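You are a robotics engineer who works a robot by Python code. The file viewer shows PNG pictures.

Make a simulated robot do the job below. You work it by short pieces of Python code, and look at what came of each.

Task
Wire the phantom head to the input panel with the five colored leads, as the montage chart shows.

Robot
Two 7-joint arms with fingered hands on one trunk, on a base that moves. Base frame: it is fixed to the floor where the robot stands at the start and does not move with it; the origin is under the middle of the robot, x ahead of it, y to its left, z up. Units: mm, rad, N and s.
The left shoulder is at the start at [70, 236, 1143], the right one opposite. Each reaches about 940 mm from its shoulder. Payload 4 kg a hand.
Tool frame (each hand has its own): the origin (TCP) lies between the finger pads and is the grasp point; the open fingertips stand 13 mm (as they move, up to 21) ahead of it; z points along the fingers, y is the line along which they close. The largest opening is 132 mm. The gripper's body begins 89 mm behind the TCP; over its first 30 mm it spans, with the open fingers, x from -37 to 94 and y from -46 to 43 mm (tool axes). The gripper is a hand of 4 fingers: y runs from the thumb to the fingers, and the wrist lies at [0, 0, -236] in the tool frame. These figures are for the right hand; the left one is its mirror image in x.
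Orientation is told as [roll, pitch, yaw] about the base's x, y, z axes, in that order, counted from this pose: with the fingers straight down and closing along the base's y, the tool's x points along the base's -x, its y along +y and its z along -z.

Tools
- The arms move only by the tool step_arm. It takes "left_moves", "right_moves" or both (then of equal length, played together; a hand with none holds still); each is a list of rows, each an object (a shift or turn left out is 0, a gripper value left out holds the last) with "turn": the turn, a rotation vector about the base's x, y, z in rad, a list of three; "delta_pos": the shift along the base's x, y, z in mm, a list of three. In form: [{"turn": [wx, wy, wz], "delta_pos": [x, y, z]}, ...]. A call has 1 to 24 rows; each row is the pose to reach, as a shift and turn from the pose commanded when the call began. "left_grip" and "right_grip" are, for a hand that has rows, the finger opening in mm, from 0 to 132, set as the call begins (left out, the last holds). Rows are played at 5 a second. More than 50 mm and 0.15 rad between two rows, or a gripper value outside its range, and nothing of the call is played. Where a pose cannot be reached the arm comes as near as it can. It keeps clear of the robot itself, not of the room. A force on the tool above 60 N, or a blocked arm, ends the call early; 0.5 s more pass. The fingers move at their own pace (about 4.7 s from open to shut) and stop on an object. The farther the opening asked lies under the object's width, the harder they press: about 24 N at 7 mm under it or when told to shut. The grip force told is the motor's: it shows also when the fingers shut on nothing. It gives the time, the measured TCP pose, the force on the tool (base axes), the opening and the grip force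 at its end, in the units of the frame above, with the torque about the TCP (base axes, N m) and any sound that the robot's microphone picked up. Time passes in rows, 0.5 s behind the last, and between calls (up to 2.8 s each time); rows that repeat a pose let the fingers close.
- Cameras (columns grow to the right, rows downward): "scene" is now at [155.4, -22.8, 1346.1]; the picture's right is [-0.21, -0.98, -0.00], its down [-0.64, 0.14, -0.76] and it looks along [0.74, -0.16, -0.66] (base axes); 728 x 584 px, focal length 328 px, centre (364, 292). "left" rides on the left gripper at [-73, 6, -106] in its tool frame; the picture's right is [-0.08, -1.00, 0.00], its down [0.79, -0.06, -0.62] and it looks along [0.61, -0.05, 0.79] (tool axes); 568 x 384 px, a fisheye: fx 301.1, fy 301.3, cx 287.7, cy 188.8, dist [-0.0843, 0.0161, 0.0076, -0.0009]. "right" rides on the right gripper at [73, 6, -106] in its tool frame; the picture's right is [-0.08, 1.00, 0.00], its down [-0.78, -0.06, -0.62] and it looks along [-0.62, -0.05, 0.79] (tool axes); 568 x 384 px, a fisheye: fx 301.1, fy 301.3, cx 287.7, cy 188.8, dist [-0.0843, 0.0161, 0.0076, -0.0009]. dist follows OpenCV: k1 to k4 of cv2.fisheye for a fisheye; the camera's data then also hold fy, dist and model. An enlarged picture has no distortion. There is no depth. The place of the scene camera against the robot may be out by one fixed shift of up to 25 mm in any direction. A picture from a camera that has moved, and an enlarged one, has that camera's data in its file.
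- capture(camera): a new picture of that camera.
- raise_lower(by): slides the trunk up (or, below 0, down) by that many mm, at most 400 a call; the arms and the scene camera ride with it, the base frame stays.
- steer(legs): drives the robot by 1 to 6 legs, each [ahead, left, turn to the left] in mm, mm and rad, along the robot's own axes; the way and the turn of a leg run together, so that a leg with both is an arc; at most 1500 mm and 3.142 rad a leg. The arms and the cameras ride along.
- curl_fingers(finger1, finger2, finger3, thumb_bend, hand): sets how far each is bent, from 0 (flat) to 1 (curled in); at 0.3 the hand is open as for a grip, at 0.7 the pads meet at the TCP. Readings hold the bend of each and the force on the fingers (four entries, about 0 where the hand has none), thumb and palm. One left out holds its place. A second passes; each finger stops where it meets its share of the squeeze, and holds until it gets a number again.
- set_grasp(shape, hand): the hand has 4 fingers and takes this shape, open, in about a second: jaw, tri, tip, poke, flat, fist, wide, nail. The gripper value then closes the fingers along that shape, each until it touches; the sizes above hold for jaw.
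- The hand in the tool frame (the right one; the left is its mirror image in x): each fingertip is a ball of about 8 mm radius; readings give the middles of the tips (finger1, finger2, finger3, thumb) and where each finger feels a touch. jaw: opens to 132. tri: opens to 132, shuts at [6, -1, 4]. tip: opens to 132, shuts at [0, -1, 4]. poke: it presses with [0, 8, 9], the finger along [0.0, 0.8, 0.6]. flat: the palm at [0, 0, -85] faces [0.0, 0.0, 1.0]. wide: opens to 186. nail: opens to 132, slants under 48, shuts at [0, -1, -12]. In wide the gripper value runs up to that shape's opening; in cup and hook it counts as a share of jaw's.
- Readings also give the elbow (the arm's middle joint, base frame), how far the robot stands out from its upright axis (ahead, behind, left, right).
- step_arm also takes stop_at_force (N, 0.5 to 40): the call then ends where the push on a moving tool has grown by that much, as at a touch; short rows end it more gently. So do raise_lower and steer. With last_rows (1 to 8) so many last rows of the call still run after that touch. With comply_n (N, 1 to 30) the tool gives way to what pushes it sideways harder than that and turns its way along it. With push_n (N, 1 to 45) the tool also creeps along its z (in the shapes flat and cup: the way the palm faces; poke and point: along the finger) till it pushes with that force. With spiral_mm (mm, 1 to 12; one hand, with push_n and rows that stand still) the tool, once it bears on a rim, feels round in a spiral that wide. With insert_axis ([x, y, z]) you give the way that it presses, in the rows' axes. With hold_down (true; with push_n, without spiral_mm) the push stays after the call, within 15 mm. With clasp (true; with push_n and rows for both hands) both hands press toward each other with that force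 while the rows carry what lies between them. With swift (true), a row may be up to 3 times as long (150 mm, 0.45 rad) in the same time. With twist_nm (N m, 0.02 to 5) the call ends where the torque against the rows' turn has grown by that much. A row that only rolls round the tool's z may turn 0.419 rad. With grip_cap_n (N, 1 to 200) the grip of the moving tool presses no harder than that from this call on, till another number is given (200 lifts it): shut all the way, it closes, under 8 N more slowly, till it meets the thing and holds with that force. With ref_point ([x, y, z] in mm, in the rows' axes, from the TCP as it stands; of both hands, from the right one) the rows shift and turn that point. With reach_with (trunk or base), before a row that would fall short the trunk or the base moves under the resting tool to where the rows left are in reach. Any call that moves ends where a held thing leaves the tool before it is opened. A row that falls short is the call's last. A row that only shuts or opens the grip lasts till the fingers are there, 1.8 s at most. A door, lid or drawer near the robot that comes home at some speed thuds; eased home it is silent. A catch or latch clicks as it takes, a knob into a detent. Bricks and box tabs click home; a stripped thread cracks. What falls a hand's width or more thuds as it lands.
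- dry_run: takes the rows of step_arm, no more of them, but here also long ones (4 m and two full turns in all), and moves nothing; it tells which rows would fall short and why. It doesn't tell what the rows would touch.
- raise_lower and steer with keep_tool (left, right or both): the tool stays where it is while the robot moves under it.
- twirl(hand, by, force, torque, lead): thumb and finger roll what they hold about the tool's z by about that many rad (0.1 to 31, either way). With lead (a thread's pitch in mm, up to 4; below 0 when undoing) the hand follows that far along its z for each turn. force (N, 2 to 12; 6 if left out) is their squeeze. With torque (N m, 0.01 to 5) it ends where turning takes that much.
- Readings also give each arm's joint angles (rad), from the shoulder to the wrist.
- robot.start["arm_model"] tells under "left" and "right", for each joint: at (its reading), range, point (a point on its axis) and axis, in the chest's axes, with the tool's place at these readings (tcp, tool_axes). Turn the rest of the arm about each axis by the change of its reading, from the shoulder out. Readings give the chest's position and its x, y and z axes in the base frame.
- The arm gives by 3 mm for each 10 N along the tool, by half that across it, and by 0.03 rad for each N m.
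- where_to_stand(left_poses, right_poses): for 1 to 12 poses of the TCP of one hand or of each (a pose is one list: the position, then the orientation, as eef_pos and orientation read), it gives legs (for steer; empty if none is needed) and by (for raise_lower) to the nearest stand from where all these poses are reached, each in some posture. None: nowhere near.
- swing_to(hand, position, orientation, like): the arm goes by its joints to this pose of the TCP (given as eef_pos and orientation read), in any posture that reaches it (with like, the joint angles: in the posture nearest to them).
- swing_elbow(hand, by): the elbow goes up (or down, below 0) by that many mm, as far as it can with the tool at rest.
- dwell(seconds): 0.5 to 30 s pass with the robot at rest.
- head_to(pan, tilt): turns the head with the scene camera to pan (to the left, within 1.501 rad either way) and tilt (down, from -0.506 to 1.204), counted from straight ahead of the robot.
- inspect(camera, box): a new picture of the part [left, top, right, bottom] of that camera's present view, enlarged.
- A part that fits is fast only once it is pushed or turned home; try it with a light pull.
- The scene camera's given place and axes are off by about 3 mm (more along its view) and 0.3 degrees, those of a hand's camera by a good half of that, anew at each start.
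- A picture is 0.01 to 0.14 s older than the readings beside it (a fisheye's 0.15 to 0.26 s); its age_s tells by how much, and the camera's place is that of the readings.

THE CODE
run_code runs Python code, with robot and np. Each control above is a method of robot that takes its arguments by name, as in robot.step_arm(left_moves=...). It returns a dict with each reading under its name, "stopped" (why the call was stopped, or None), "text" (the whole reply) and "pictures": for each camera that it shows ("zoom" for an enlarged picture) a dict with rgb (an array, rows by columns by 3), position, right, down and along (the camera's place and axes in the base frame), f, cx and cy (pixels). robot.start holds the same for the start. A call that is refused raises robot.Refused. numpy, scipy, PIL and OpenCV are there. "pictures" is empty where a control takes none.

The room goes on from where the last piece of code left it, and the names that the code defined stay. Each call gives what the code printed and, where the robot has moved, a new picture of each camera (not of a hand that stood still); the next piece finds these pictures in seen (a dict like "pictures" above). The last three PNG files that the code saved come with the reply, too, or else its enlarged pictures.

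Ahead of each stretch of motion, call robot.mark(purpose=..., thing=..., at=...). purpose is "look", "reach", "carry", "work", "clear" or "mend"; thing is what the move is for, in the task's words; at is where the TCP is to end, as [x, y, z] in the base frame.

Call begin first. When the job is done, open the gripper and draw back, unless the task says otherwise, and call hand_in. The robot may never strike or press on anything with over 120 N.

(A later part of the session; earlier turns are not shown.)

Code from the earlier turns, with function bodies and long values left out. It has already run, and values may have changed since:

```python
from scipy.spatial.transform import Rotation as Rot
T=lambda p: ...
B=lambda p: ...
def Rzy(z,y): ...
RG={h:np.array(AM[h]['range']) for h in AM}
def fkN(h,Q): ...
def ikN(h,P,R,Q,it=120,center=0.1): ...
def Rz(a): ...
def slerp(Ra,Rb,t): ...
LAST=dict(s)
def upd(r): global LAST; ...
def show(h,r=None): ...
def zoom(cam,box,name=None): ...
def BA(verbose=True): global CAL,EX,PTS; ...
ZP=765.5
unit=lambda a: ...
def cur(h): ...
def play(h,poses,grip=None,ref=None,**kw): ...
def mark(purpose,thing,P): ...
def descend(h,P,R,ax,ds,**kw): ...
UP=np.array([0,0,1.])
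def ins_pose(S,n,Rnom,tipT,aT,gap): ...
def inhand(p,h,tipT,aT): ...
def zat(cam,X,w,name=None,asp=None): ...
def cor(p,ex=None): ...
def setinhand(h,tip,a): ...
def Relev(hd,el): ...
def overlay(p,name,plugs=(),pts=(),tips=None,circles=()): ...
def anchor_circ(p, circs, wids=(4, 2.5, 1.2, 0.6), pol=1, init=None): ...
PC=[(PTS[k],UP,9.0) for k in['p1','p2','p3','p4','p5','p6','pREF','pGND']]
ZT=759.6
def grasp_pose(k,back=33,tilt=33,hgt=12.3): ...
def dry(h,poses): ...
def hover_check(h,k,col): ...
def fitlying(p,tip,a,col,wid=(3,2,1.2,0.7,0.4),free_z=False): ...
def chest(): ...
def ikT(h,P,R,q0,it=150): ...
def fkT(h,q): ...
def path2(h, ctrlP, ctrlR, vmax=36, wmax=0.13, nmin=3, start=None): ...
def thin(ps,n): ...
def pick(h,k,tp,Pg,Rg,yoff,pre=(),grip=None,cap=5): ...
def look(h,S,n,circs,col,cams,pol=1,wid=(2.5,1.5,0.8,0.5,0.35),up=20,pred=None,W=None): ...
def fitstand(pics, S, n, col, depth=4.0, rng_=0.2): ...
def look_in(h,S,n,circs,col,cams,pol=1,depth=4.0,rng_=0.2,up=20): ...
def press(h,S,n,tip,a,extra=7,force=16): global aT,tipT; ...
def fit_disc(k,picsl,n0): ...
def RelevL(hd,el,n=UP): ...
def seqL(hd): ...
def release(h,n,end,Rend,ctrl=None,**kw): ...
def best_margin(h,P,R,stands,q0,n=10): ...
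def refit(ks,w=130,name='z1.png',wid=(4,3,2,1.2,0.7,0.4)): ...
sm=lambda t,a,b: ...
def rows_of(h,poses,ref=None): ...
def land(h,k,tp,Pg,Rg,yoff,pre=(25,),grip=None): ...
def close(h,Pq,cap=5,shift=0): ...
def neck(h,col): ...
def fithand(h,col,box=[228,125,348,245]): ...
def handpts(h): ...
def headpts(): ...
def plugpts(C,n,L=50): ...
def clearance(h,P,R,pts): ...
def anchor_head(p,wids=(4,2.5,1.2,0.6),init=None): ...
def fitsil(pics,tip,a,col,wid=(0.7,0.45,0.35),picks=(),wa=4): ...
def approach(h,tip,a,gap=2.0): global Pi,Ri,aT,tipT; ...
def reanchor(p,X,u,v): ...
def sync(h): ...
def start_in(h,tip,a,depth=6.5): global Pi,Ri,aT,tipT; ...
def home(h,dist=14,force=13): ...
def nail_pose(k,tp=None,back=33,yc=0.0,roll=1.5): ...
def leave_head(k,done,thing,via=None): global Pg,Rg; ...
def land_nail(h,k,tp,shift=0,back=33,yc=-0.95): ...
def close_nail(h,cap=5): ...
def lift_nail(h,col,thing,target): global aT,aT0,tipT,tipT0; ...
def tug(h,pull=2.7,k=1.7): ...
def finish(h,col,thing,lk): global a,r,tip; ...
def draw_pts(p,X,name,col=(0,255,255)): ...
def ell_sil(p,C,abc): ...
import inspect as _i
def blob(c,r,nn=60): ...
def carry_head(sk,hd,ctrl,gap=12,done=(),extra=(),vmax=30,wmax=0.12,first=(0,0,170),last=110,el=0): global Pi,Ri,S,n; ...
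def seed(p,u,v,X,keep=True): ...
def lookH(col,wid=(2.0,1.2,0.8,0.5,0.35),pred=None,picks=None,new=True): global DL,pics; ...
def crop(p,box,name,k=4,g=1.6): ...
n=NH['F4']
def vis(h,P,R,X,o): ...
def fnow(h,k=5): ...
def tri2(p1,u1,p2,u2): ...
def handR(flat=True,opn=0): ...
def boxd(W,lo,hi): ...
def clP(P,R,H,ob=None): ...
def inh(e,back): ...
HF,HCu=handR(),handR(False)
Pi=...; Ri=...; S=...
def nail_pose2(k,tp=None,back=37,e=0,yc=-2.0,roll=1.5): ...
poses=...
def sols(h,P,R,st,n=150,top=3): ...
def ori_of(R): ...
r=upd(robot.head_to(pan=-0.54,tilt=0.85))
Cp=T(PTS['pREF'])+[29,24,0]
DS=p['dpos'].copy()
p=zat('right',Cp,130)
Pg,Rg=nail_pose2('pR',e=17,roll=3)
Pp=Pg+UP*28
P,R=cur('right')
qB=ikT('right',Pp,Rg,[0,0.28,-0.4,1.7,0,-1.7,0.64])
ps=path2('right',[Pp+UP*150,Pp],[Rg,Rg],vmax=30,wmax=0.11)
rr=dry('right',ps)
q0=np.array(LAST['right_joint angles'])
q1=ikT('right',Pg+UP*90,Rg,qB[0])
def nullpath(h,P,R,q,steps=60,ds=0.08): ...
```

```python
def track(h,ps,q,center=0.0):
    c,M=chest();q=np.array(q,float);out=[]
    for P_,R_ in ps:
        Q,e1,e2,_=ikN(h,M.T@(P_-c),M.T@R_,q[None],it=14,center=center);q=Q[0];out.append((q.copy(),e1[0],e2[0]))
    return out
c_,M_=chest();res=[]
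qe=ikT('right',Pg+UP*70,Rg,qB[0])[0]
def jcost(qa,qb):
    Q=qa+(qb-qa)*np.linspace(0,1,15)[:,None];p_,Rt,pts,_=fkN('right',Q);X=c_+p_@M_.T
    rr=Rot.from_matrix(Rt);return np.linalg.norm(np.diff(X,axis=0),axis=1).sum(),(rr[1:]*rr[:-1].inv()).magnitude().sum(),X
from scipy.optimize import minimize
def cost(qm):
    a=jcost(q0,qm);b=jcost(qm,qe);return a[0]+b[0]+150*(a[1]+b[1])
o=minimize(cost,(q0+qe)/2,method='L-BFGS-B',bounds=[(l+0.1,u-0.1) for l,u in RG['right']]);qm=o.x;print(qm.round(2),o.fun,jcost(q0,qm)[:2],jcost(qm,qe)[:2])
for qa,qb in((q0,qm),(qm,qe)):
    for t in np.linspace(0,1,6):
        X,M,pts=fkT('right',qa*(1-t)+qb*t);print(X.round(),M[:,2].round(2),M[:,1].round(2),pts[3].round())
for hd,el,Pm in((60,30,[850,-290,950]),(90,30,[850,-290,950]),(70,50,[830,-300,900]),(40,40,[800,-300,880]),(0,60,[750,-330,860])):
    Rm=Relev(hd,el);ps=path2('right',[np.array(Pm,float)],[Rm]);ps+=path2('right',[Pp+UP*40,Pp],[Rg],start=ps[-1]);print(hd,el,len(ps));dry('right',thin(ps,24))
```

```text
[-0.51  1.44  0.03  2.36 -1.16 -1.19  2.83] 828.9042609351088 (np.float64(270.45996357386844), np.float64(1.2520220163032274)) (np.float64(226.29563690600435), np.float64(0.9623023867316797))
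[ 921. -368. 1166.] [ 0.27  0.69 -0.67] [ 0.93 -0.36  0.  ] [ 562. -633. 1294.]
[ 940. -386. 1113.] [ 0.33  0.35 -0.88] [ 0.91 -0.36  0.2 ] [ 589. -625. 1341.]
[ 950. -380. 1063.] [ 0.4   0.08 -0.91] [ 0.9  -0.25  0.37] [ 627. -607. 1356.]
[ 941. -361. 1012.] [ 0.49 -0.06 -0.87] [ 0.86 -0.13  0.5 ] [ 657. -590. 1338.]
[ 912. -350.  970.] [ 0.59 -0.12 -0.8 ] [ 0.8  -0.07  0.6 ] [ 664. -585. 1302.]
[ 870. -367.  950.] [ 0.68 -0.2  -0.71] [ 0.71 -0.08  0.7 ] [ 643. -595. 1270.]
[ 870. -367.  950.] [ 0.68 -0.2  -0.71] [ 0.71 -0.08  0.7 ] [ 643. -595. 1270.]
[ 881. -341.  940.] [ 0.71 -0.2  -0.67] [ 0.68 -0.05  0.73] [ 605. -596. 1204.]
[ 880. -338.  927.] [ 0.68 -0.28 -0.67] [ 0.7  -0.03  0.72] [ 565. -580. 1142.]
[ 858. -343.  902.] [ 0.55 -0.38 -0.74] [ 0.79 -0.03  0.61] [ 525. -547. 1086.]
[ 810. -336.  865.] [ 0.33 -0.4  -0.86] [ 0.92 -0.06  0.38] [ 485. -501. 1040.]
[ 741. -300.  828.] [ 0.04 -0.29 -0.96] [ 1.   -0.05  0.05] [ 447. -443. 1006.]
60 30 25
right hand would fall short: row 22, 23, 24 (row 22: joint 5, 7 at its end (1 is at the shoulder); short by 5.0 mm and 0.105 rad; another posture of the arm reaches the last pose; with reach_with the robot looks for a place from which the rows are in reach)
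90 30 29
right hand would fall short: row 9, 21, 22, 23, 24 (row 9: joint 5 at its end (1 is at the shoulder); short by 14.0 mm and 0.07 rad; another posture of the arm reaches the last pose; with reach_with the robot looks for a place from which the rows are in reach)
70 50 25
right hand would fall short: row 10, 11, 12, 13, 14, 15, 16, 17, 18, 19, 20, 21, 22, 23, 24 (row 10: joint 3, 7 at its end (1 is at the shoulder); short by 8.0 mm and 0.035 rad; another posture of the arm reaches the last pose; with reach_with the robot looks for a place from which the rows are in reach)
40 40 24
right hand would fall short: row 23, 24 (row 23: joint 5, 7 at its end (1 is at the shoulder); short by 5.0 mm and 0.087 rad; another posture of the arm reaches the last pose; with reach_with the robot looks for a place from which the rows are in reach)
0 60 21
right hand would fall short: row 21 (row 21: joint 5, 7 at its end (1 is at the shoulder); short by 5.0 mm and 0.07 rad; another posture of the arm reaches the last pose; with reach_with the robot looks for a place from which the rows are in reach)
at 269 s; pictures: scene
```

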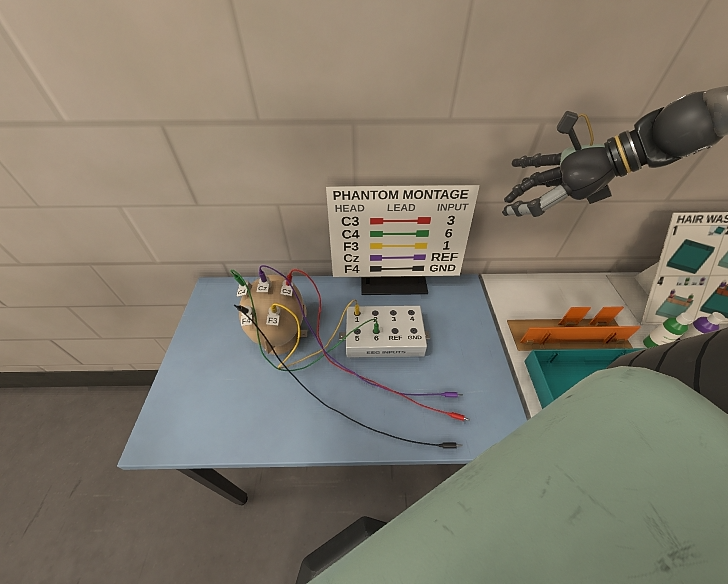

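```python
Xm,Rm0,_=fkT('right',qm)
cands={'opt':(np.array([860,-355,945.]),Rm0),'Rg':(np.array([800,-330,900.]),Rg),'half':(np.array([830,-335,920.]),slerp(R,Rg,0.6)),'half2':(np.array([830,-335,920.]),slerp(Rm0,Rg,0.5)),'fw':(np.array([850,-340,930.]),Rzy([0.6,0,-0.8],[0.8,0,0.6]))}
for nm,(Pm,Rm) in cands.items():
    ps=path2('right',[Pm],[Rm],vmax=22,wmax=0.08);print(nm,len(ps));dry('right',ps)
    for cen in(0,0.03):
        tq=track('right',ps,q0,cen)[-1];j=jcost(tq[0],qe);print('   ',tq[0].round(2),round(tq[1],1),round(j[0]),round(j[1],2),j[2][3::4].round().tolist())
```

```text
opt 18
every row is in reach
    [ 1.38  1.44 -1.95  2.37 -1.32 -1.19  3.  ] 0.1 596 1.56 [[878.0, -189.0, 954.0], [859.0, -68.0, 973.0], [841.0, -145.0, 917.0]]
    [ 1.22  1.45 -1.78  2.37 -1.33 -1.2   3.  ] 0.1 562 1.48 [[876.0, -193.0, 950.0], [863.0, -86.0, 967.0], [841.0, -161.0, 911.0]]
Rg 19
right hand would fall short: row 18, 19 (row 18: joint 5, 7 at its end (1 is at the shoulder); short by 12.0 mm and 0.052 rad; another posture of the arm reaches the last pose; with reach_with the robot looks for a place from which the rows are in reach)
    [ 1.56  1.19 -2.01  2.1  -1.47 -0.3   3.  ] 4.9 835 2.54 [[815.0, -104.0, 881.0], [821.0, 55.0, 951.0], [858.0, -85.0, 915.0]]
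    [ 1.56  1.2  -2.    2.1  -1.47 -0.3   3.  ] 5.9 833 2.53 [[815.0, -103.0, 881.0], [822.0, 54.0, 950.0], [858.0, -86.0, 915.0]]
half 15
every row is in reach
    [ 1.63  1.64 -1.96  2.12 -1.11 -0.17  2.69] 0.0 736 2.46 [[914.0, -182.0, 945.0], [914.0, -18.0, 990.0], [892.0, -115.0, 933.0]]
    [ 1.45  1.64 -1.79  2.12 -1.09 -0.17  2.69] 0.0 704 2.38 [[906.0, -175.0, 939.0], [914.0, -29.0, 981.0], [891.0, -130.0, 925.0]]
half2 18
right hand would fall short: row 16, 17, 18 (row 16: joint 7 at its end (1 is at the shoulder); short by 17.0 mm and 0.07 rad; another posture of the arm reaches the last pose; with reach_with the robot looks for a place from which the rows are in reach)
    [ 1.45  1.3  -1.91  2.28 -1.47 -0.72  3.  ] 10.7 717 2.04 [[841.0, -126.0, 920.0], [840.0, 3.0, 971.0], [852.0, -115.0, 920.0]]
    [ 1.39  1.3  -1.84  2.28 -1.47 -0.73  3.  ] 15.8 698 2.0 [[842.0, -125.0, 920.0], [844.0, -4.0, 969.0], [853.0, -121.0, 918.0]]
fw 17
every row is in reach
    [ 1.63  1.76 -2.23  2.38 -0.6  -0.94  2.26] 0.0 627 1.8 [[916.0, -230.0, 981.0], [901.0, -86.0, 1001.0], [863.0, -137.0, 934.0]]
    [ 1.41  1.73 -2.04  2.38 -0.56 -0.93  2.28] 0.0 583 1.67 [[905.0, -218.0, 969.0], [895.0, -93.0, 988.0], [859.0, -153.0, 924.0]]
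at 269 s; pictures: scene
```

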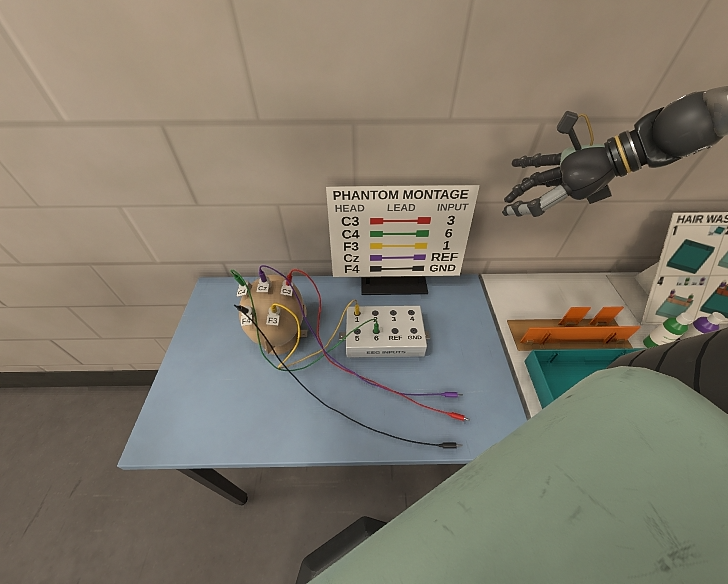

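```python
r=upd(robot.set_grasp(shape='nail',hand='right'));sync('right');P,R=cur('right')
ps=path2('right',[P+[-30,-5,-75]],[slerp(R,Rm0,0.25)],vmax=22,wmax=0.08)
if dry('right',ps)['text'].startswith('every'): r=play('right',ps,grip=17,grip_cap_n=20)
q0=np.array(LAST['right_joint angles']);c_,M_=chest();qe=ikT('right',Pg+UP*70,Rg,qB[0])[0]
bd=[(l+0.2,u-0.2) for l,u in RG['right']];bd[1]=(0.3,1.25);bd[6]=(0,2.65)
o=minimize(cost,np.clip(qm,*np.array(bd).T),method='L-BFGS-B',bounds=bd);qm=o.x;print(qm.round(2),qe.round(2),o.fun,jcost(q0,qm)[:2],jcost(qm,qe)[:2])
for qa,qb in((q0,qm),(qm,qe)):
    for t in np.linspace(0,1,6):
        X,M,pts=fkT('right',qa*(1-t)+qb*t);print(X.round(),M[:,2].round(2),M[:,1].round(2),pts[3].round(),clP(X,M,HF))
print(clP(Pg,Rg,HF))
```

```text
every row is in reach
t 272.4 stop None | T pos [ 893.1 -375.3 1088.3] ori [0.262, 0.615, -1.989] F(T) [-0.4 -0.7  0. ] tq [-0.01, 0.05, 0.0] w 20.0 gf 7.2
   tips [[22.8, 102.3, -13.2], [0.3, 17.2, -10.9], [-23.2, 102.4, -12.3], [-0.1, -21.3, -11.9]] ff [0.0, 0.0, 0.0, 0.1, 0.1, 0.0] bend [0.01, 0.7, 0.01, 0.53] q [1.869, 2.046, -1.676, 2.101, -1.145, 0.171, 2.508]
    {"right joints allow a turn about the tool's z of": [0.524, -5.585]}
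[-0.3   1.25 -0.32  2.31 -1.15 -1.42  2.65] [-0.36  0.34  0.01  2.16  0.15 -1.94  0.52] 741.5092584655342 (np.float64(293.9296516618109), np.float64(1.0702757684030255)) (np.float64(171.03328642735505), np.float64(0.7733663674394293))
[ 891. -376. 1090.] [ 0.38  0.49 -0.79] [ 0.91 -0.36  0.21] [ 517. -643. 1282.] (298.0, 2)
[ 917. -402. 1063.] [ 0.43  0.15 -0.89] [ 0.89 -0.24  0.39] [ 566. -634. 1340.] (280.3, 2)
[ 932. -385. 1028.] [ 0.51 -0.04 -0.86] [ 0.86 -0.05  0.51] [ 624. -609. 1350.] (238.9, 2)
[ 920. -351.  978.] [ 0.58 -0.11 -0.81] [0.82 0.08 0.57] [ 663. -587. 1315.] (177.0, 2)
[ 880. -334.  927.] [ 0.63 -0.14 -0.77] [0.78 0.1  0.62] [ 664. -578. 1255.] (122.9, 2)
[ 823. -360.  892.] [ 0.65 -0.25 -0.72] [0.75 0.05 0.66] [ 621. -587. 1202.] (125.0, 2)
[ 823. -360.  892.] [ 0.65 -0.25 -0.72] [0.75 0.05 0.66] [ 621. -587. 1202.] (125.0, 2)
[ 834. -320.  889.] [ 0.66 -0.25 -0.71] [0.74 0.06 0.67] [ 593. -573. 1149.] (91.1, 2)
[ 837. -305.  886.] [ 0.61 -0.31 -0.73] [0.77 0.05 0.63] [ 560. -551. 1101.] (80.2, 2)
[ 824. -306.  875.] [ 0.49 -0.37 -0.79] [0.86 0.03 0.52] [ 524. -522. 1061.] (80.0, 2)
[ 792. -309.  854.] [ 0.29 -0.38 -0.88] [ 0.95 -0.02  0.32] [ 486. -486. 1029.] (75.4, 0)
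[ 741. -300.  828.] [ 0.04 -0.29 -0.96] [ 1.   -0.05  0.05] [ 447. -444. 1006.] (28.4, 0)
(12.7, 0)
at 272 s; pictures: scene, right
```

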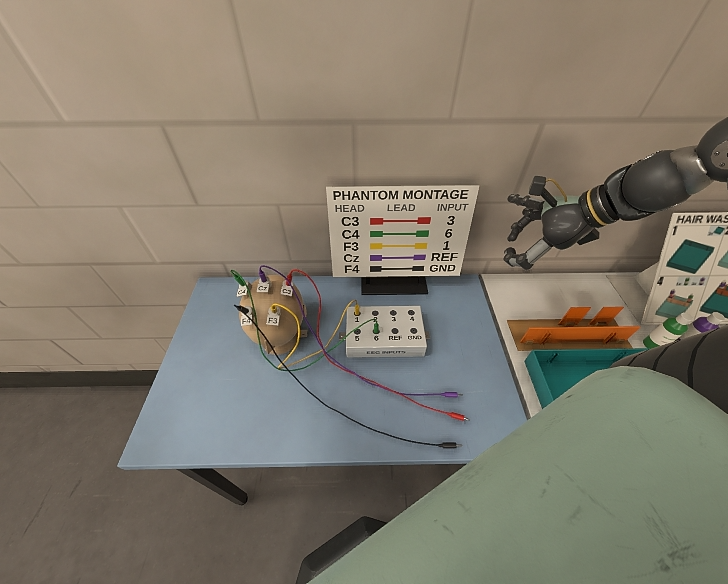

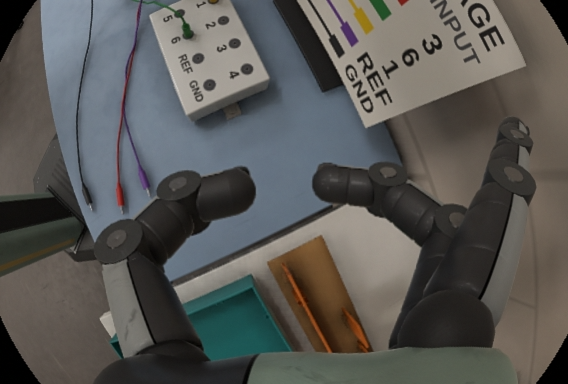

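```python
Xm,Rm,_=fkT('right',qm)
r=upd(robot.swing_to(hand='right',position=B(Xm).round(1).tolist(),orientation=ori_of(Rm).round(4).tolist(),like=qm.round(3).tolist()));show('right',r)
q0=np.array(LAST['right_joint angles']);c_,M_=chest();qe=ikT('right',Pg+UP*70,Rg,qB[0])[0];j=jcost(q0,qe);print(j[0],j[1],j[2][::2].round().tolist())
if r['stopped'] is None and j[0]<260:
    r=upd(robot.swing_to(hand='right',position=B(Pg+UP*70).round(1).tolist(),orientation=ori_of(Rg).round(4).tolist(),like=qe.round(3).tolist()));show('right',r)
sync('right');tp,aa=hover_check('right','pR','p');print(tp,aa)
```

```text
t 278.0 stop None | T pos [ 822.4 -359.1  892.6] ori [0.749, -0.216, -1.896] F(T) [-0.1  0.6  1. ] tq [0.03, 0.02, 0.03] w 17.7 gf 0.1
   tips [[22.8, 102.3, -13.2], [0.3, 17.2, -10.9], [-22.6, 102.1, -10.9], [0.7, -17.6, -13.5]] ff [0.0, 0.0, 0.0, 0.0, 0.1, 0.0] bend [0.01, 0.7, 0.01, 0.54] q [-0.368, 1.26, -0.258, 2.335, -1.098, -1.417, 2.606]
163.51410700522655 0.7863225674724077 [[820.0, -358.0, 894.0], [830.0, -332.0, 892.0], [836.0, -317.0, 891.0], [835.0, -313.0, 887.0], [826.0, -314.0, 878.0], [807.0, -315.0, 864.0], [778.0, -312.0, 847.0], [741.0, -300.0, 828.0]]
t 281.6 stop None | T pos [ 741.1 -302.   829.1] ori [0.055, -0.3, -1.828] F(T) [-0.6 -0.2  0.4] tq [0.01, -0.03, 0.02] w 17.7 gf 0.0
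   tips [[22.8, 102.3, -13.2], [0.3, 17.2, -10.9], [-22.6, 102.1, -10.9], [0.7, -17.6, -13.5]] ff [0.0, 0.0, 0.1, 0.1, 0.1, 0.0] bend [0.01, 0.7, 0.01, 0.54] q [-0.37, 0.339, 0.017, 2.18, 0.15, -1.944, 0.518]
lying fit: n 78 moved [-1.37  2.2   1.54] dir [-0.049 -0.999  0.   ]
[ 735.175 -331.6    767.04 ] [-0.049 -0.999  0.   ]
at 282 s; pictures: scene, right, z1.png
```

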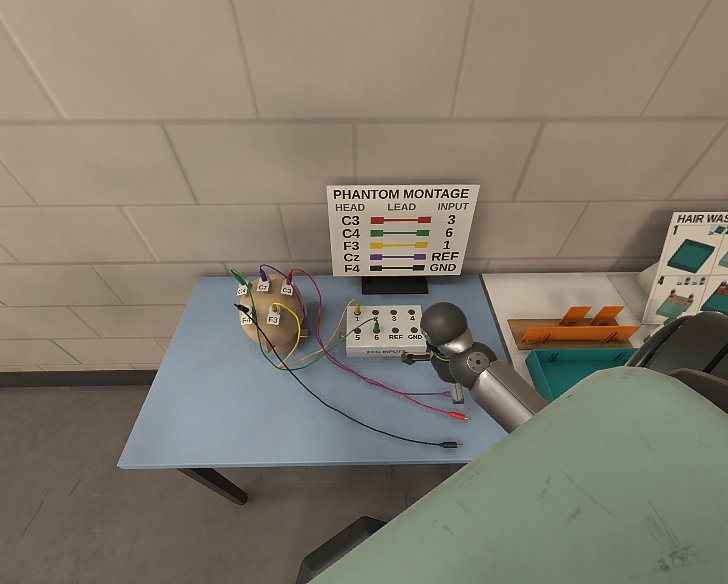

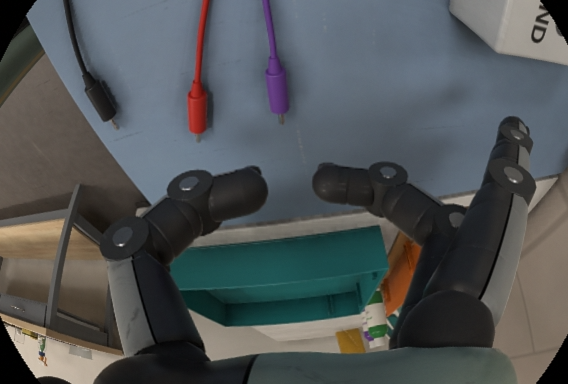

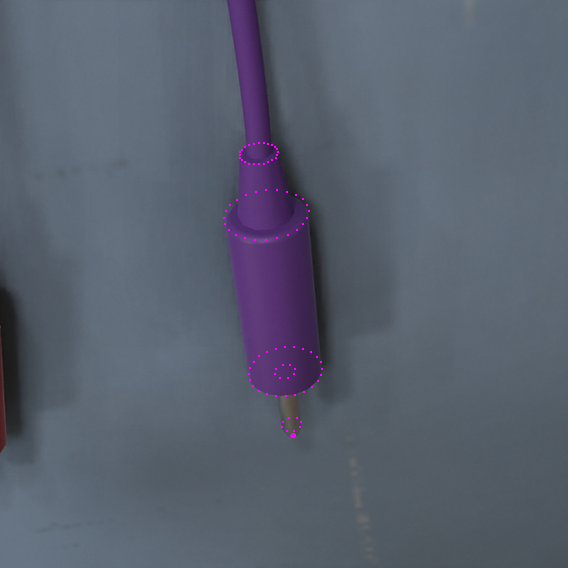

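```python
Pg,Rg=nail_pose2('pR',np.array([735.2,-333,ZP]),e=17,roll=3,yc=-2.0)
r=descend('right',Pg,Rg,UP,[62,48,33,22,17,17]);sync('right');print(cur('right')[0]-Pg)
tp,aa=hover_check('right','pR','p');print(tp,aa)
p=zat('scene',Pg+[-15,0,15],60);p['dpos']=DS;overlay(p,'z2.png',[(B(tp),B(aa))],tips='right')
```

```text
t 283.0 stop None | T pos [ 741.5 -297.7  773.3] ori [0.053, -0.292, -1.829] F(T) [ 0.2 -0.9  0.1] tq [0.04, 0.03, -0.01] w 17.7 gf 0.0
   tips [[22.8, 102.3, -13.2], [0.3, 17.2, -10.9], [-22.6, 102.1, -10.9], [0.7, -17.6, -13.5]] ff [0.0, 0.0, 0.0, 0.2, 0.1, 0.0] bend [0.01, 0.7, 0.01, 0.54] q [-0.377, 0.321, -0.021, 2.04, 0.154, -1.792, 0.545]
    {"right joints allow a turn about the tool's z of": [2.967, -4.189]}
[ 0.465  0.169 15.995]
lying fit: n 74 moved [-0.67  3.22  0.69] dir [-0.049 -0.999  0.   ]
[ 735.874 -330.575  766.19 ] [-0.049 -0.999  0.   ]
at 283 s; pictures: scene, right, z1.png, z2.png
```

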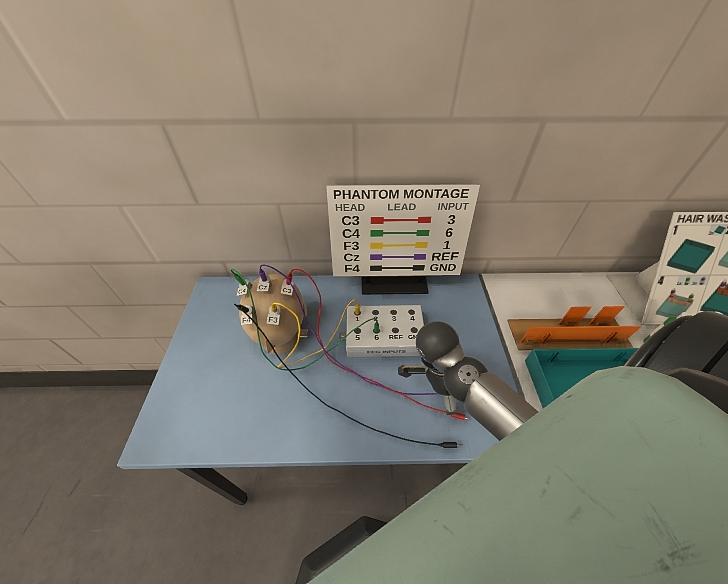

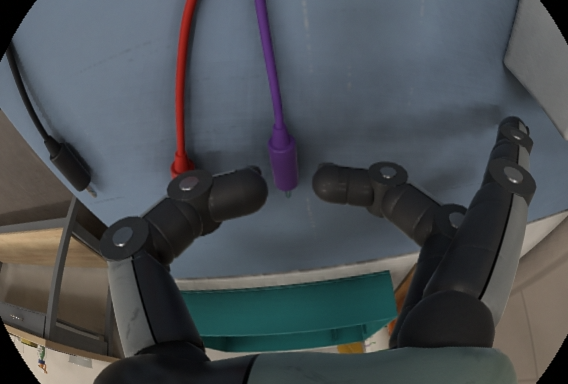

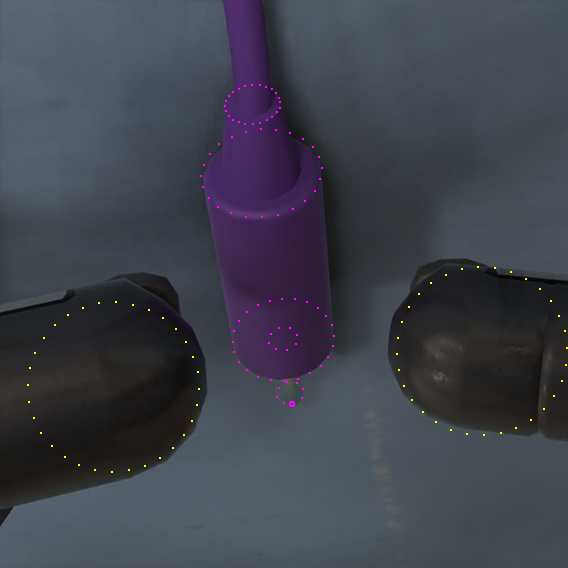

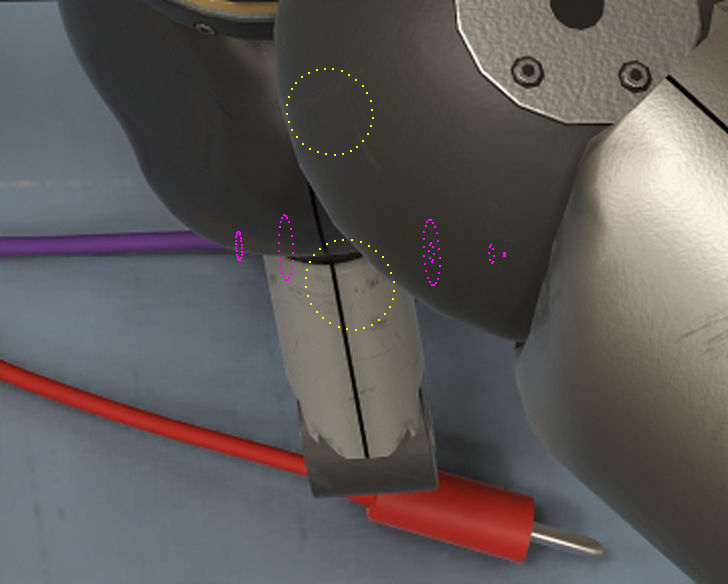

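```python
Pg,Rg=nail_pose2('pR',np.array([735.8,-331.8,ZP]),e=17,roll=3,yc=-0.4);y=unit(Rg[:,1]*[1,1,0]);Pg=Pg+y*1.6
r=descend('right',Pg,Rg,UP,[13,10,7.5,5.5,4,3,2,1,0,-1,-2,-3,-4,-5,-6],stop_at_force=2.5);sync('right');print(cur('right')[0]-Pg)
tp,aa=hover_check('right','pR','p');P,R=cur('right');print(tp,aa,'ball centre back',(tp-(P+R@[0,-0.4,-12]))@aa,'in tool',R.T@(tp-aa*37-P))
```

```text
t 285.6 stop stopped in row 11 (right hand): the force on the tool changed by as much as was asked; the commanded pose now lies on the row's line, as far along as the tool got | T pos [ 740.5 -297.7  759.3] ori [0.049, -0.293, -1.826] F(T) [ 0.3 -1.2  2. ] tq [0.01, 0.07, 0.02] w 17.3 gf 0.0
   tips [[22.8, 102.3, -13.2], [0.3, 17.2, -10.9], [-22.6, 102.1, -10.9], [0.7, -17.6, -13.5]] ff [0.0, 0.1, 0.1, 0.0, 2.4, 0.0] bend [0.01, 0.7, 0.01, 0.55] q [-0.375, 0.316, -0.03, 2.002, 0.155, -1.756, 0.548]
    {'right_touch': [None, None, None, [6.4, -16.2, -3.9]], "right joints allow a turn about the tool's z of": [2.967, -4.363], 'stopped in row 11 (right hand)': "the force on the tool changed by as much as was asked; the commanded pose now lies on the row's line, as far along as the tool got"}
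[-0.751  0.329  3.581]
lying fit: n 71 moved [-0.86  3.43  2.84] dir [-0.049 -0.999  0.   ]
[ 735.683 -330.373  768.342] [-0.049 -0.999  0.   ] ball centre back 35.833108278671936 in tool [ 2.479 -1.675 -7.837]
at 286 s; pictures: scene, right, z1.png
```

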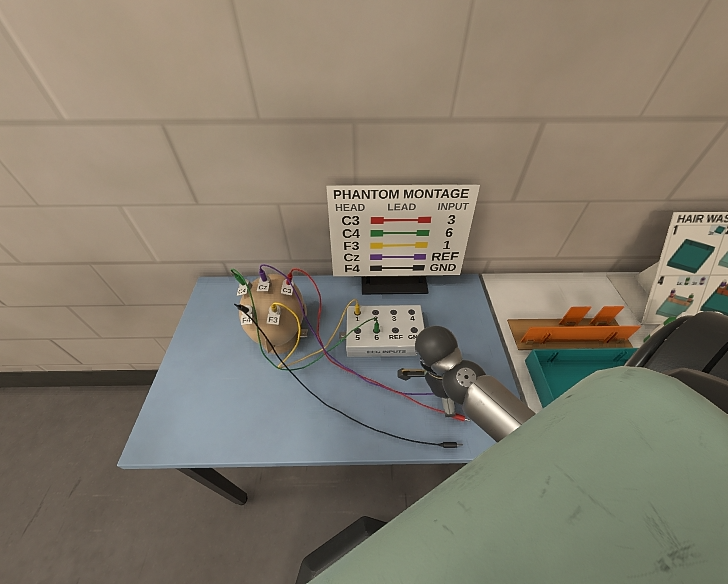

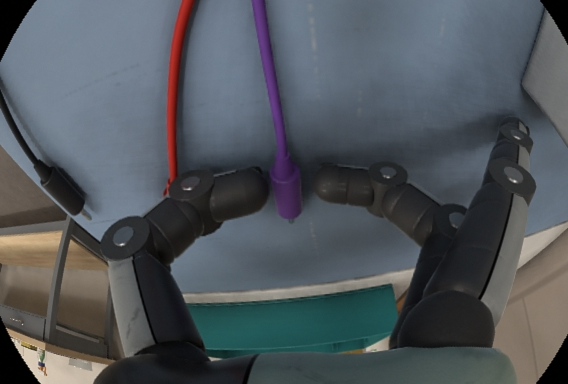

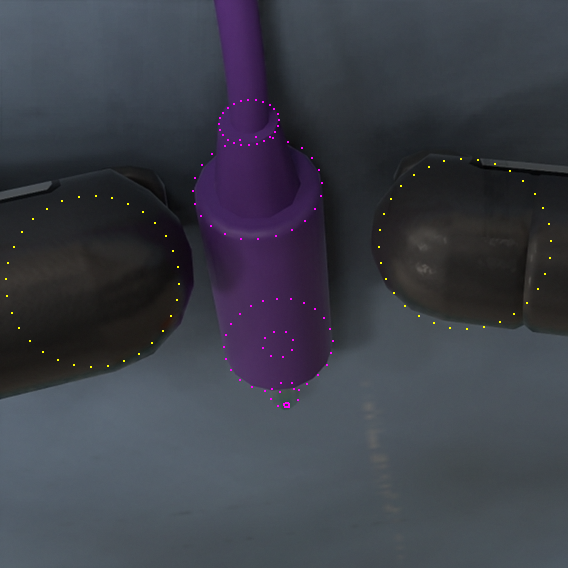

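```python
P,R=cur('right');r=play('right',[(P,R)]*6,grip=0,grip_cap_n=5,push_n=3.5);sync('right')
tp,aa=hover_check('right','pR','p');P,R=cur('right');print(tp,aa,'ball centre back',(tp-(P+R@[0,-0.4,-12]))@aa,'in tool',R.T@(tp-aa*37-P))
```

```text
t 288.3 stop None | T pos [ 742.5 -297.8  758.9] ori [0.069, -0.299, -1.836] F(T) [2.2 0.2 3.9] tq [-0.01, -0.3, -0.01] w 6.3 gf 5.0
   tips [[22.4, 98.2, -8.3], [1.3, 9.5, -11.1], [-23.4, 82.1, 1.3], [0.5, -13.8, -12.6]] ff [3.2, 4.0, 0.0, 0.1, 4.4, 0.0] bend [0.06, 0.73, 0.22, 0.89] q [-0.379, 0.333, -0.047, 2.004, 0.157, -1.747, 0.572]
    {'left_mean force': [0.06, 0.0, -0.21], 'right_mean force': [1.84, -0.03, 4.31], 'right_touch': [[24.3, 98.7, -2.0], [0.1, 4.1, -10.1], None, [1.3, -8.5, -9.3]], "right joints allow a turn about the tool's z of": [2.967, -4.363]}
lying fit: n 39 moved [-0.11  0.79  0.65] dir [-0.029 -1.     0.   ]
[ 736.437 -333.011  766.149] [-0.029 -1.     0.   ] ball centre back 37.31232389601491 in tool [ 1.28  -1.921 -6.713]
at 288 s; pictures: scene, right, z1.png
```

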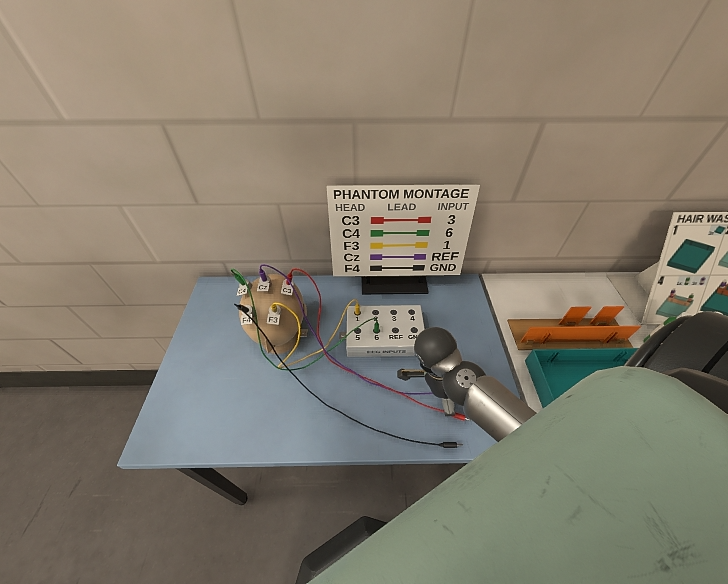

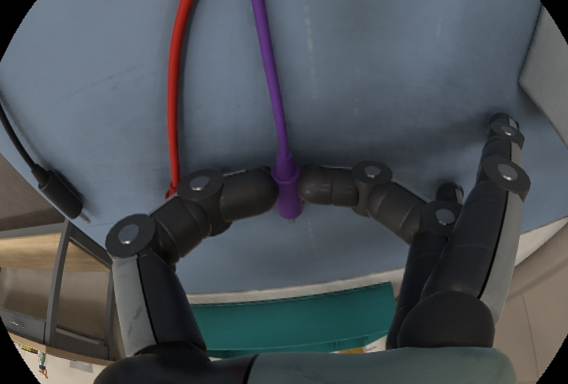

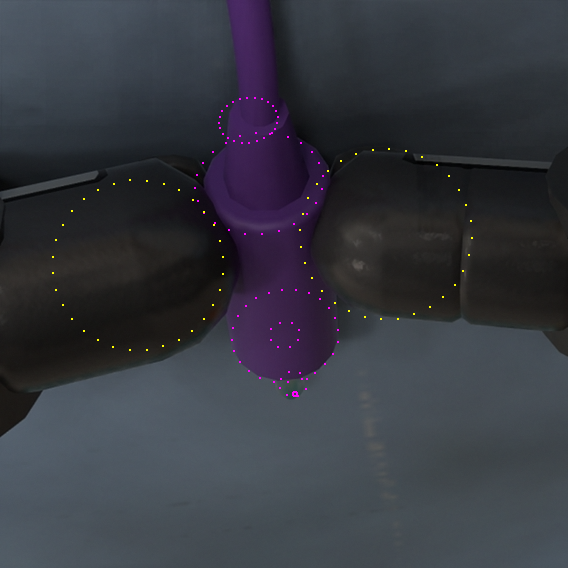

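```python
h='right';HOLD='right';P,R=cur(h);tipT,aT=setinhand(h,tp,aa);print(tipT,aT)
mark('carry','purple lead to REF',T(PTS['pREF'])+UP*22)
r=play(h,[(P+UP*d,R) for d in(3,8,14,20,26,31,35)],grip=0,grip_cap_n=20);sync(h)
p=zoom(h,[228,125,348,245]);tip,a=inhand(p,h,tipT,aT)
for i in range(2): tip,a=fitsil([p],tip,a,'p',wid=(2,1.2,0.7,0.4))
overlay(p,'z1.png',[(tip,a)]);tipT,aT=setinhand(h,T(tip),T(a));print(tipT,aT,np.degrees(np.arcsin(aT[2])))
q=zat('left',T(tip)-T(a)*25,50,'z2.png');q2=zat('scene',T(tip)-T(a)*25,80,'z3.png')
```

```text
[-34.047  -1.109   4.258] [-0.955  0.022  0.297]
t 290.1 stop None | T pos [ 740.6 -297.4  792.3] ori [0.056, -0.301, -1.829] F(T) [ 0.4 -0.1 -0.2] tq [0.03, 0.03, -0.02] w 4.8 gf 9.0
   tips [[23.5, 77.4, 4.0], [1.3, 9.5, -11.1], [-23.3, 77.1, 3.3], [-0.3, -12.5, -13.5]] ff [0.0, 8.4, 0.0, 0.1, 7.9, 0.0] bend [0.26, 0.74, 0.27, 0.89] q [-0.377, 0.339, -0.021, 2.091, 0.155, -1.847, 0.55]
    {'right_touch': [None, [-1.1, 4.9, -8.0], None, [-1.1, -6.3, -9.0]], "right joints allow a turn about the tool's z of": [2.793, -4.014]}
edges [24] med 0.044 dr [0.043 0.    0.11 ] moved [ 0.34 -0.19  0.41] [-0.     0.     0.013]
edges [32] med 0.075 dr [0.029 0.    0.089] moved [-0.56 -0.15  0.42] [-0.03   0.002  0.029]
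[-34.628  -1.261   3.557] [-0.967 -0.006  0.255] 14.746576657157945
at 290 s; pictures: scene, right, z1.png, z2.png, z3.png
```

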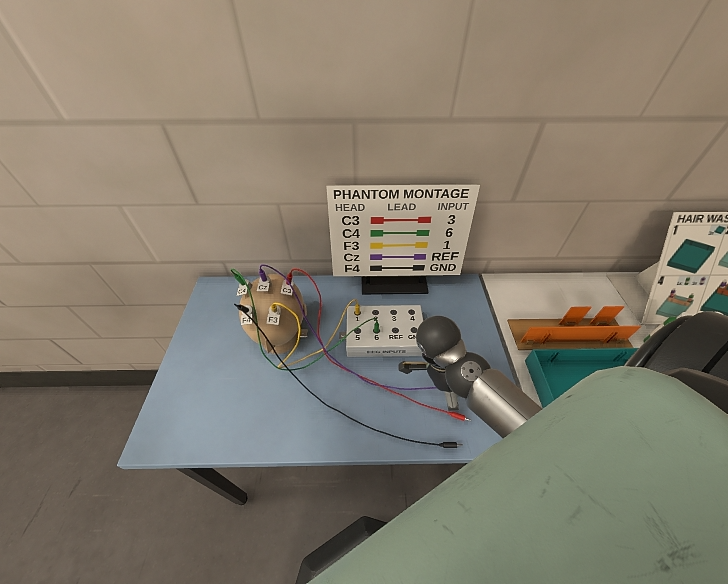

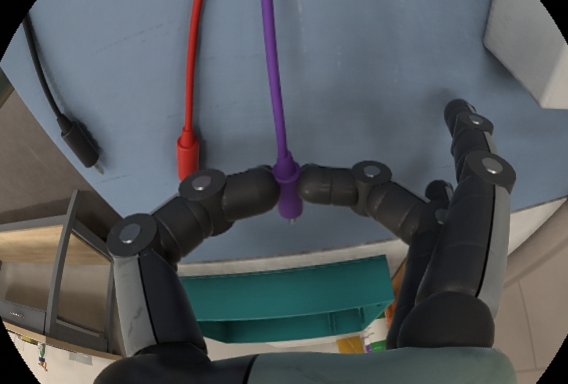

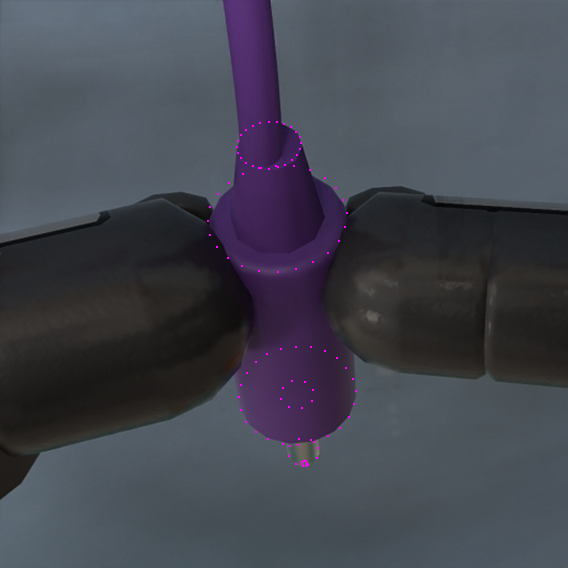

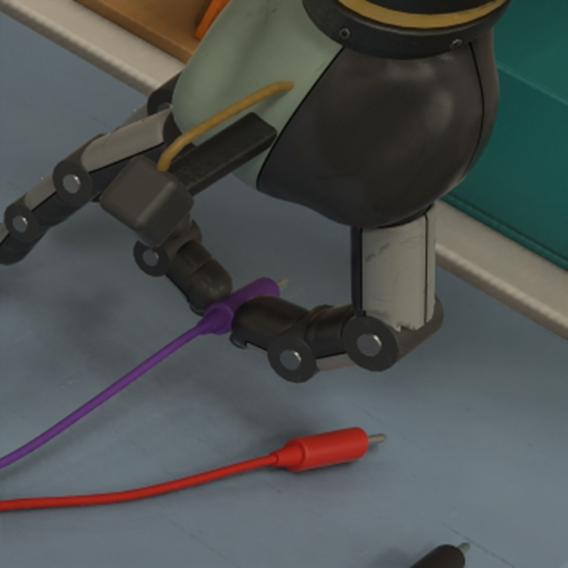

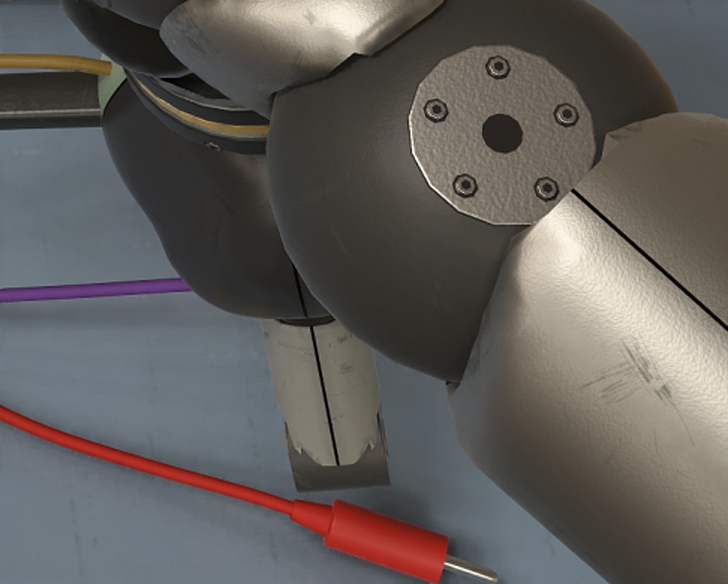

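```python
def carry_panel(sk,hd,el,first,last=55,gap=12,obs=(),ctrl=(),H=HCu,vmax=24,wmax=0.11,rot=(0.55,)):
    global S,n,Pi,Ri
    n=UP.copy();S=T(PTS[sk]);P,R=cur('right');Pi,Ri=ins_pose(S,n,Relev(hd,el),tipT,aT,gap)
    for sc in(1,1.1,1.2,1.3):
        ps=path2('right',[P+first]+[np.array(c,float) for c in ctrl]+[Pi+n*last,Pi],[slerp(R,Ri,f) for f in rot]+[Ri,Ri],vmax=vmax*sc,wmax=wmax*sc)
        if len(ps)<=24: break
    ob=np.vstack([plugpts(T(PTS[j]),UP,60) for j in obs])
    print(len(ps))
    for p_,R_ in ps: W=p_+H[:,:3]@R_.T;print(p_.round().astype(int).tolist(),clP(p_,R_,H),clP(p_,R_,H,ob),'table',round((W[:,2]-H[:,3]).min()-ZT),'tip',round(boxd((p_+R_@tipT)[None],[842,-257,700],[970,-59,809.6])[0]))
    rr=dry('right',thin(ps,23)+[(Pi-n*(gap+20),Ri)]);return ps
tipT0,aT0=tipT.copy(),aT.copy()
ps=carry_panel('pREF',58,15,(0,-5,70),obs=['p6'],rot=(0.12,0.6))
oc=T(cor(q2)['position']);ol=T(cor(q)['position']);print(oc,ol)
for hd in (52,55,58,62,66):
    P_,R_=ins_pose(S,n,Relev(hd,15),tipT,aT,3);print(hd,[vis('right',P_,R_,S+n*d,oc) for d in(0,3,10,17)],[vis('right',P_,R_,S+n*d,ol) for d in(0,3,10,17)],clP(P_-n*17.3,R_,HF))
```

```text
20
[739, -299, 799] (14.5, 0) (135.7, 5) table 28 tip 131
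[741, -298, 810] (21.5, 0) (137.3, 5) table 41 tip 130
[747, -294, 822] (25.1, 0) (139.7, 5) table 58 tip 124
[754, -289, 831] (31.3, 0) (141.7, 0) table 72 tip 117
[762, -283, 839] (40.2, 0) (139.7, 0) table 80 tip 109
[770, -277, 847] (49.3, 0) (137.3, 0) table 86 tip 101
[779, -270, 853] (57.9, 0) (135.4, 0) table 91 tip 91
[788, -264, 858] (65.5, 0) (132.5, 0) table 96 tip 82
[797, -257, 863] (69.3, 1) (130.3, 0) table 100 tip 72
[807, -249, 867] (68.4, 1) (128.6, 0) table 103 tip 63
[816, -242, 871] (68.2, 1) (127.2, 0) table 106 tip 54
[826, -234, 874] (68.0, 0) (116.3, 2) table 107 tip 48
[836, -227, 877] (64.9, 0) (104.4, 2) table 107 tip 43
[846, -219, 879] (61.1, 0) (91.9, 2) table 105 tip 40
[856, -211, 880] (56.5, 0) (78.7, 2) table 103 tip 39
[867, -203, 880] (51.0, 0) (64.9, 2) table 99 tip 38
[877, -194, 878] (44.3, 0) (50.4, 2) table 94 tip 35
[888, -186, 873] (35.0, 0) (35.2, 2) table 85 tip 29
[894, -181, 863] (23.6, 0) (26.1, 2) table 74 tip 19
[895, -180, 856] (15.8, 0) (24.6, 2) table 66 tip 12
right hand would fall short: row 10, 11, 12, 13, 14, 15, 16, 17, 18, 19, 20, 21 (row 10: the arm would meet the robot's body; short by 12.0 mm and 0.105 rad; another posture of the arm reaches the last pose; with reach_with the robot looks for a place from which the rows are in reach)
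[ 412.379  -94.168 1503.819] [ 525.267  458.441 1242.674]
52 [np.float64(-0.7), np.float64(-1.5), np.float64(-3.4), np.float64(-5.3)] [np.float64(13.4), np.float64(11.6), np.float64(7.9), np.float64(5.2)] (2.9, 0)
55 [np.float64(0.5), np.float64(-0.5), np.float64(-2.7), np.float64(-4.8)] [np.float64(12.0), np.float64(10.1), np.float64(6.2), np.float64(3.5)] (3.4, 0)
58 [np.float64(1.6), np.float64(0.5), np.float64(-1.9), np.float64(-4.3)] [np.float64(10.7), np.float64(8.7), np.float64(4.6), np.float64(1.7)] (3.4, 0)
62 [np.float64(2.9), np.float64(1.9), np.float64(-0.8), np.float64(-3.5)] [np.float64(9.0), np.float64(7.0), np.float64(2.5), np.float64(-0.7)] (3.1, 0)
66 [np.float64(4.2), np.float64(3.0), np.float64(0.3), np.float64(-2.7)] [np.float64(7.7), np.float64(5.5), np.float64(0.6), np.float64(-3.1)] (2.5, 0)
at 290 s; pictures: scene
```

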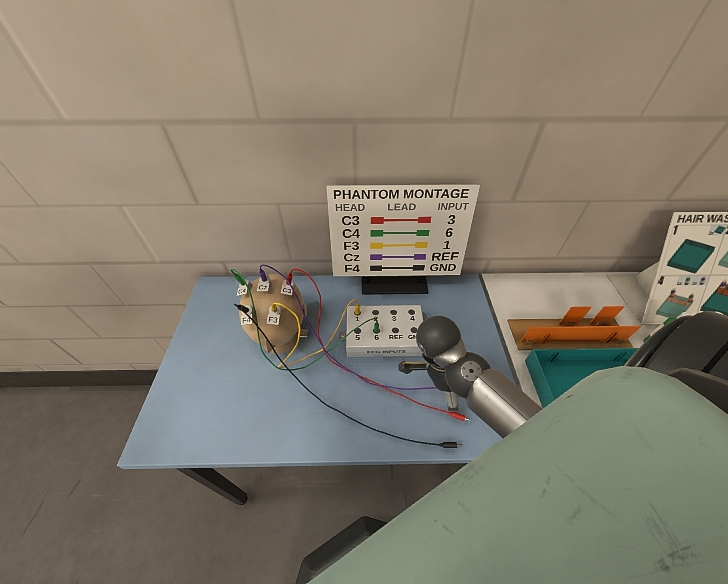

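```python
q0=np.array(LAST['right_joint angles'])
for (q_,e1,e2) in track('right',ps,q0)[::3]: print(q_.round(2),fkT('right',q_)[2][3].round())
P,R=cur('right')
for nm,ctrl,rots in (('late',[P+[0,-5,70],np.array([860,-290,900.]),Pi+n*55,Pi],[slerp(R,Ri,.12),slerp(R,Ri,.3),slerp(R,Ri,.9),Ri]),
                     ('late2',[P+[0,-5,70],np.array([880,-220,900.]),Pi+n*55,Pi],[slerp(R,Ri,.12),slerp(R,Ri,.2),slerp(R,Ri,.7),Ri]),
                     ('side',[P+[0,-5,70],np.array([860,-290,900.]),Pi+n*55,Pi],[slerp(R,Ri,.12),Relev(20,45),Relev(45,15),Ri]),
                     ('side2',[P+[0,-5,70],np.array([900,-340,900.]),Pi+n*55,Pi],[slerp(R,Ri,.12),Relev(25,35),Relev(55,15),Ri])):
    pp=path2('right',ctrl,rots,vmax=26,wmax=0.12);print(nm,len(pp),track('right',pp,q0)[-1][0].round(2));dry('right',thin(pp,23)+[(Pi-n*30,Ri)])
for q_,e_ in nullpath('right',P,R,q0,ds=-0.08,steps=1): print(q_,e_)
```

```text
[-0.39  0.32  0.01  2.12  0.17 -1.84  0.52] [ 435. -441. 1004.]
[-0.41  0.09  0.21  2.24  0.26 -1.75  0.31] [ 389. -387.  992.]
[-0.26 -0.28  0.48  2.29  0.4  -1.65 -0.09] [ 372. -256.  987.]
[ 0.02 -0.4   0.66  2.25  1.13 -1.66 -0.88] [ 434. -181.  994.]
[ 0.35 -0.4   1.04  2.16  1.47 -1.79 -1.42] [ 520. -140. 1015.]
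[ 0.76 -0.4   1.62  2.02  1.47 -1.92 -1.71] [ 609.  -93. 1079.]
[ 0.98 -0.37  2.04  1.77  1.45 -2.01 -1.96] [ 648.  -79. 1122.]
late 19 [ 0.98 -0.35  2.07  1.73  1.45 -2.01 -1.99]
right hand would fall short: row 11, 12, 13, 14, 15, 16, 17, 18, 19, 20 (row 11: the arm would meet the robot's body; short by 6.0 mm and 0.052 rad; another posture of the arm reaches the last pose; with reach_with the robot looks for a place from which the rows are in reach)
late2 19 [ 0.98 -0.35  2.07  1.73  1.45 -2.01 -1.99]
right hand would fall short: row 11, 12, 13, 14, 15, 16, 17, 18, 19, 20 (row 11: the arm would meet the robot's body; short by 6.0 mm and 0.052 rad; another posture of the arm reaches the last pose; with reach_with the robot looks for a place from which the rows are in reach)
side 19 [ 0.99 -0.34  2.08  1.74  1.43 -2.   -1.98]
right hand would fall short: row 10, 11, 12, 13, 14, 15, 16, 17, 18, 19, 20 (row 10: the arm would meet the robot's body; short by 5.0 mm and 0.035 rad; another posture of the arm reaches the last pose; with reach_with the robot looks for a place from which the rows are in reach)
side2 19 [ 1.03 -0.33  2.14  1.75  1.35 -1.97 -1.95]
right hand would fall short: row 11, 12, 13, 14, 15, 16, 17, 18, 19, 20 (row 11: the arm would meet the robot's body; short by 12.0 mm and 0.105 rad; another posture of the arm reaches the last pose; with reach_with the robot looks for a place from which the rows are in reach)
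[-0.377  0.339 -0.021  2.091  0.155 -1.847  0.55 ] [ 442.321 -444.056 1004.473]
at 290 s; pictures: scene
```

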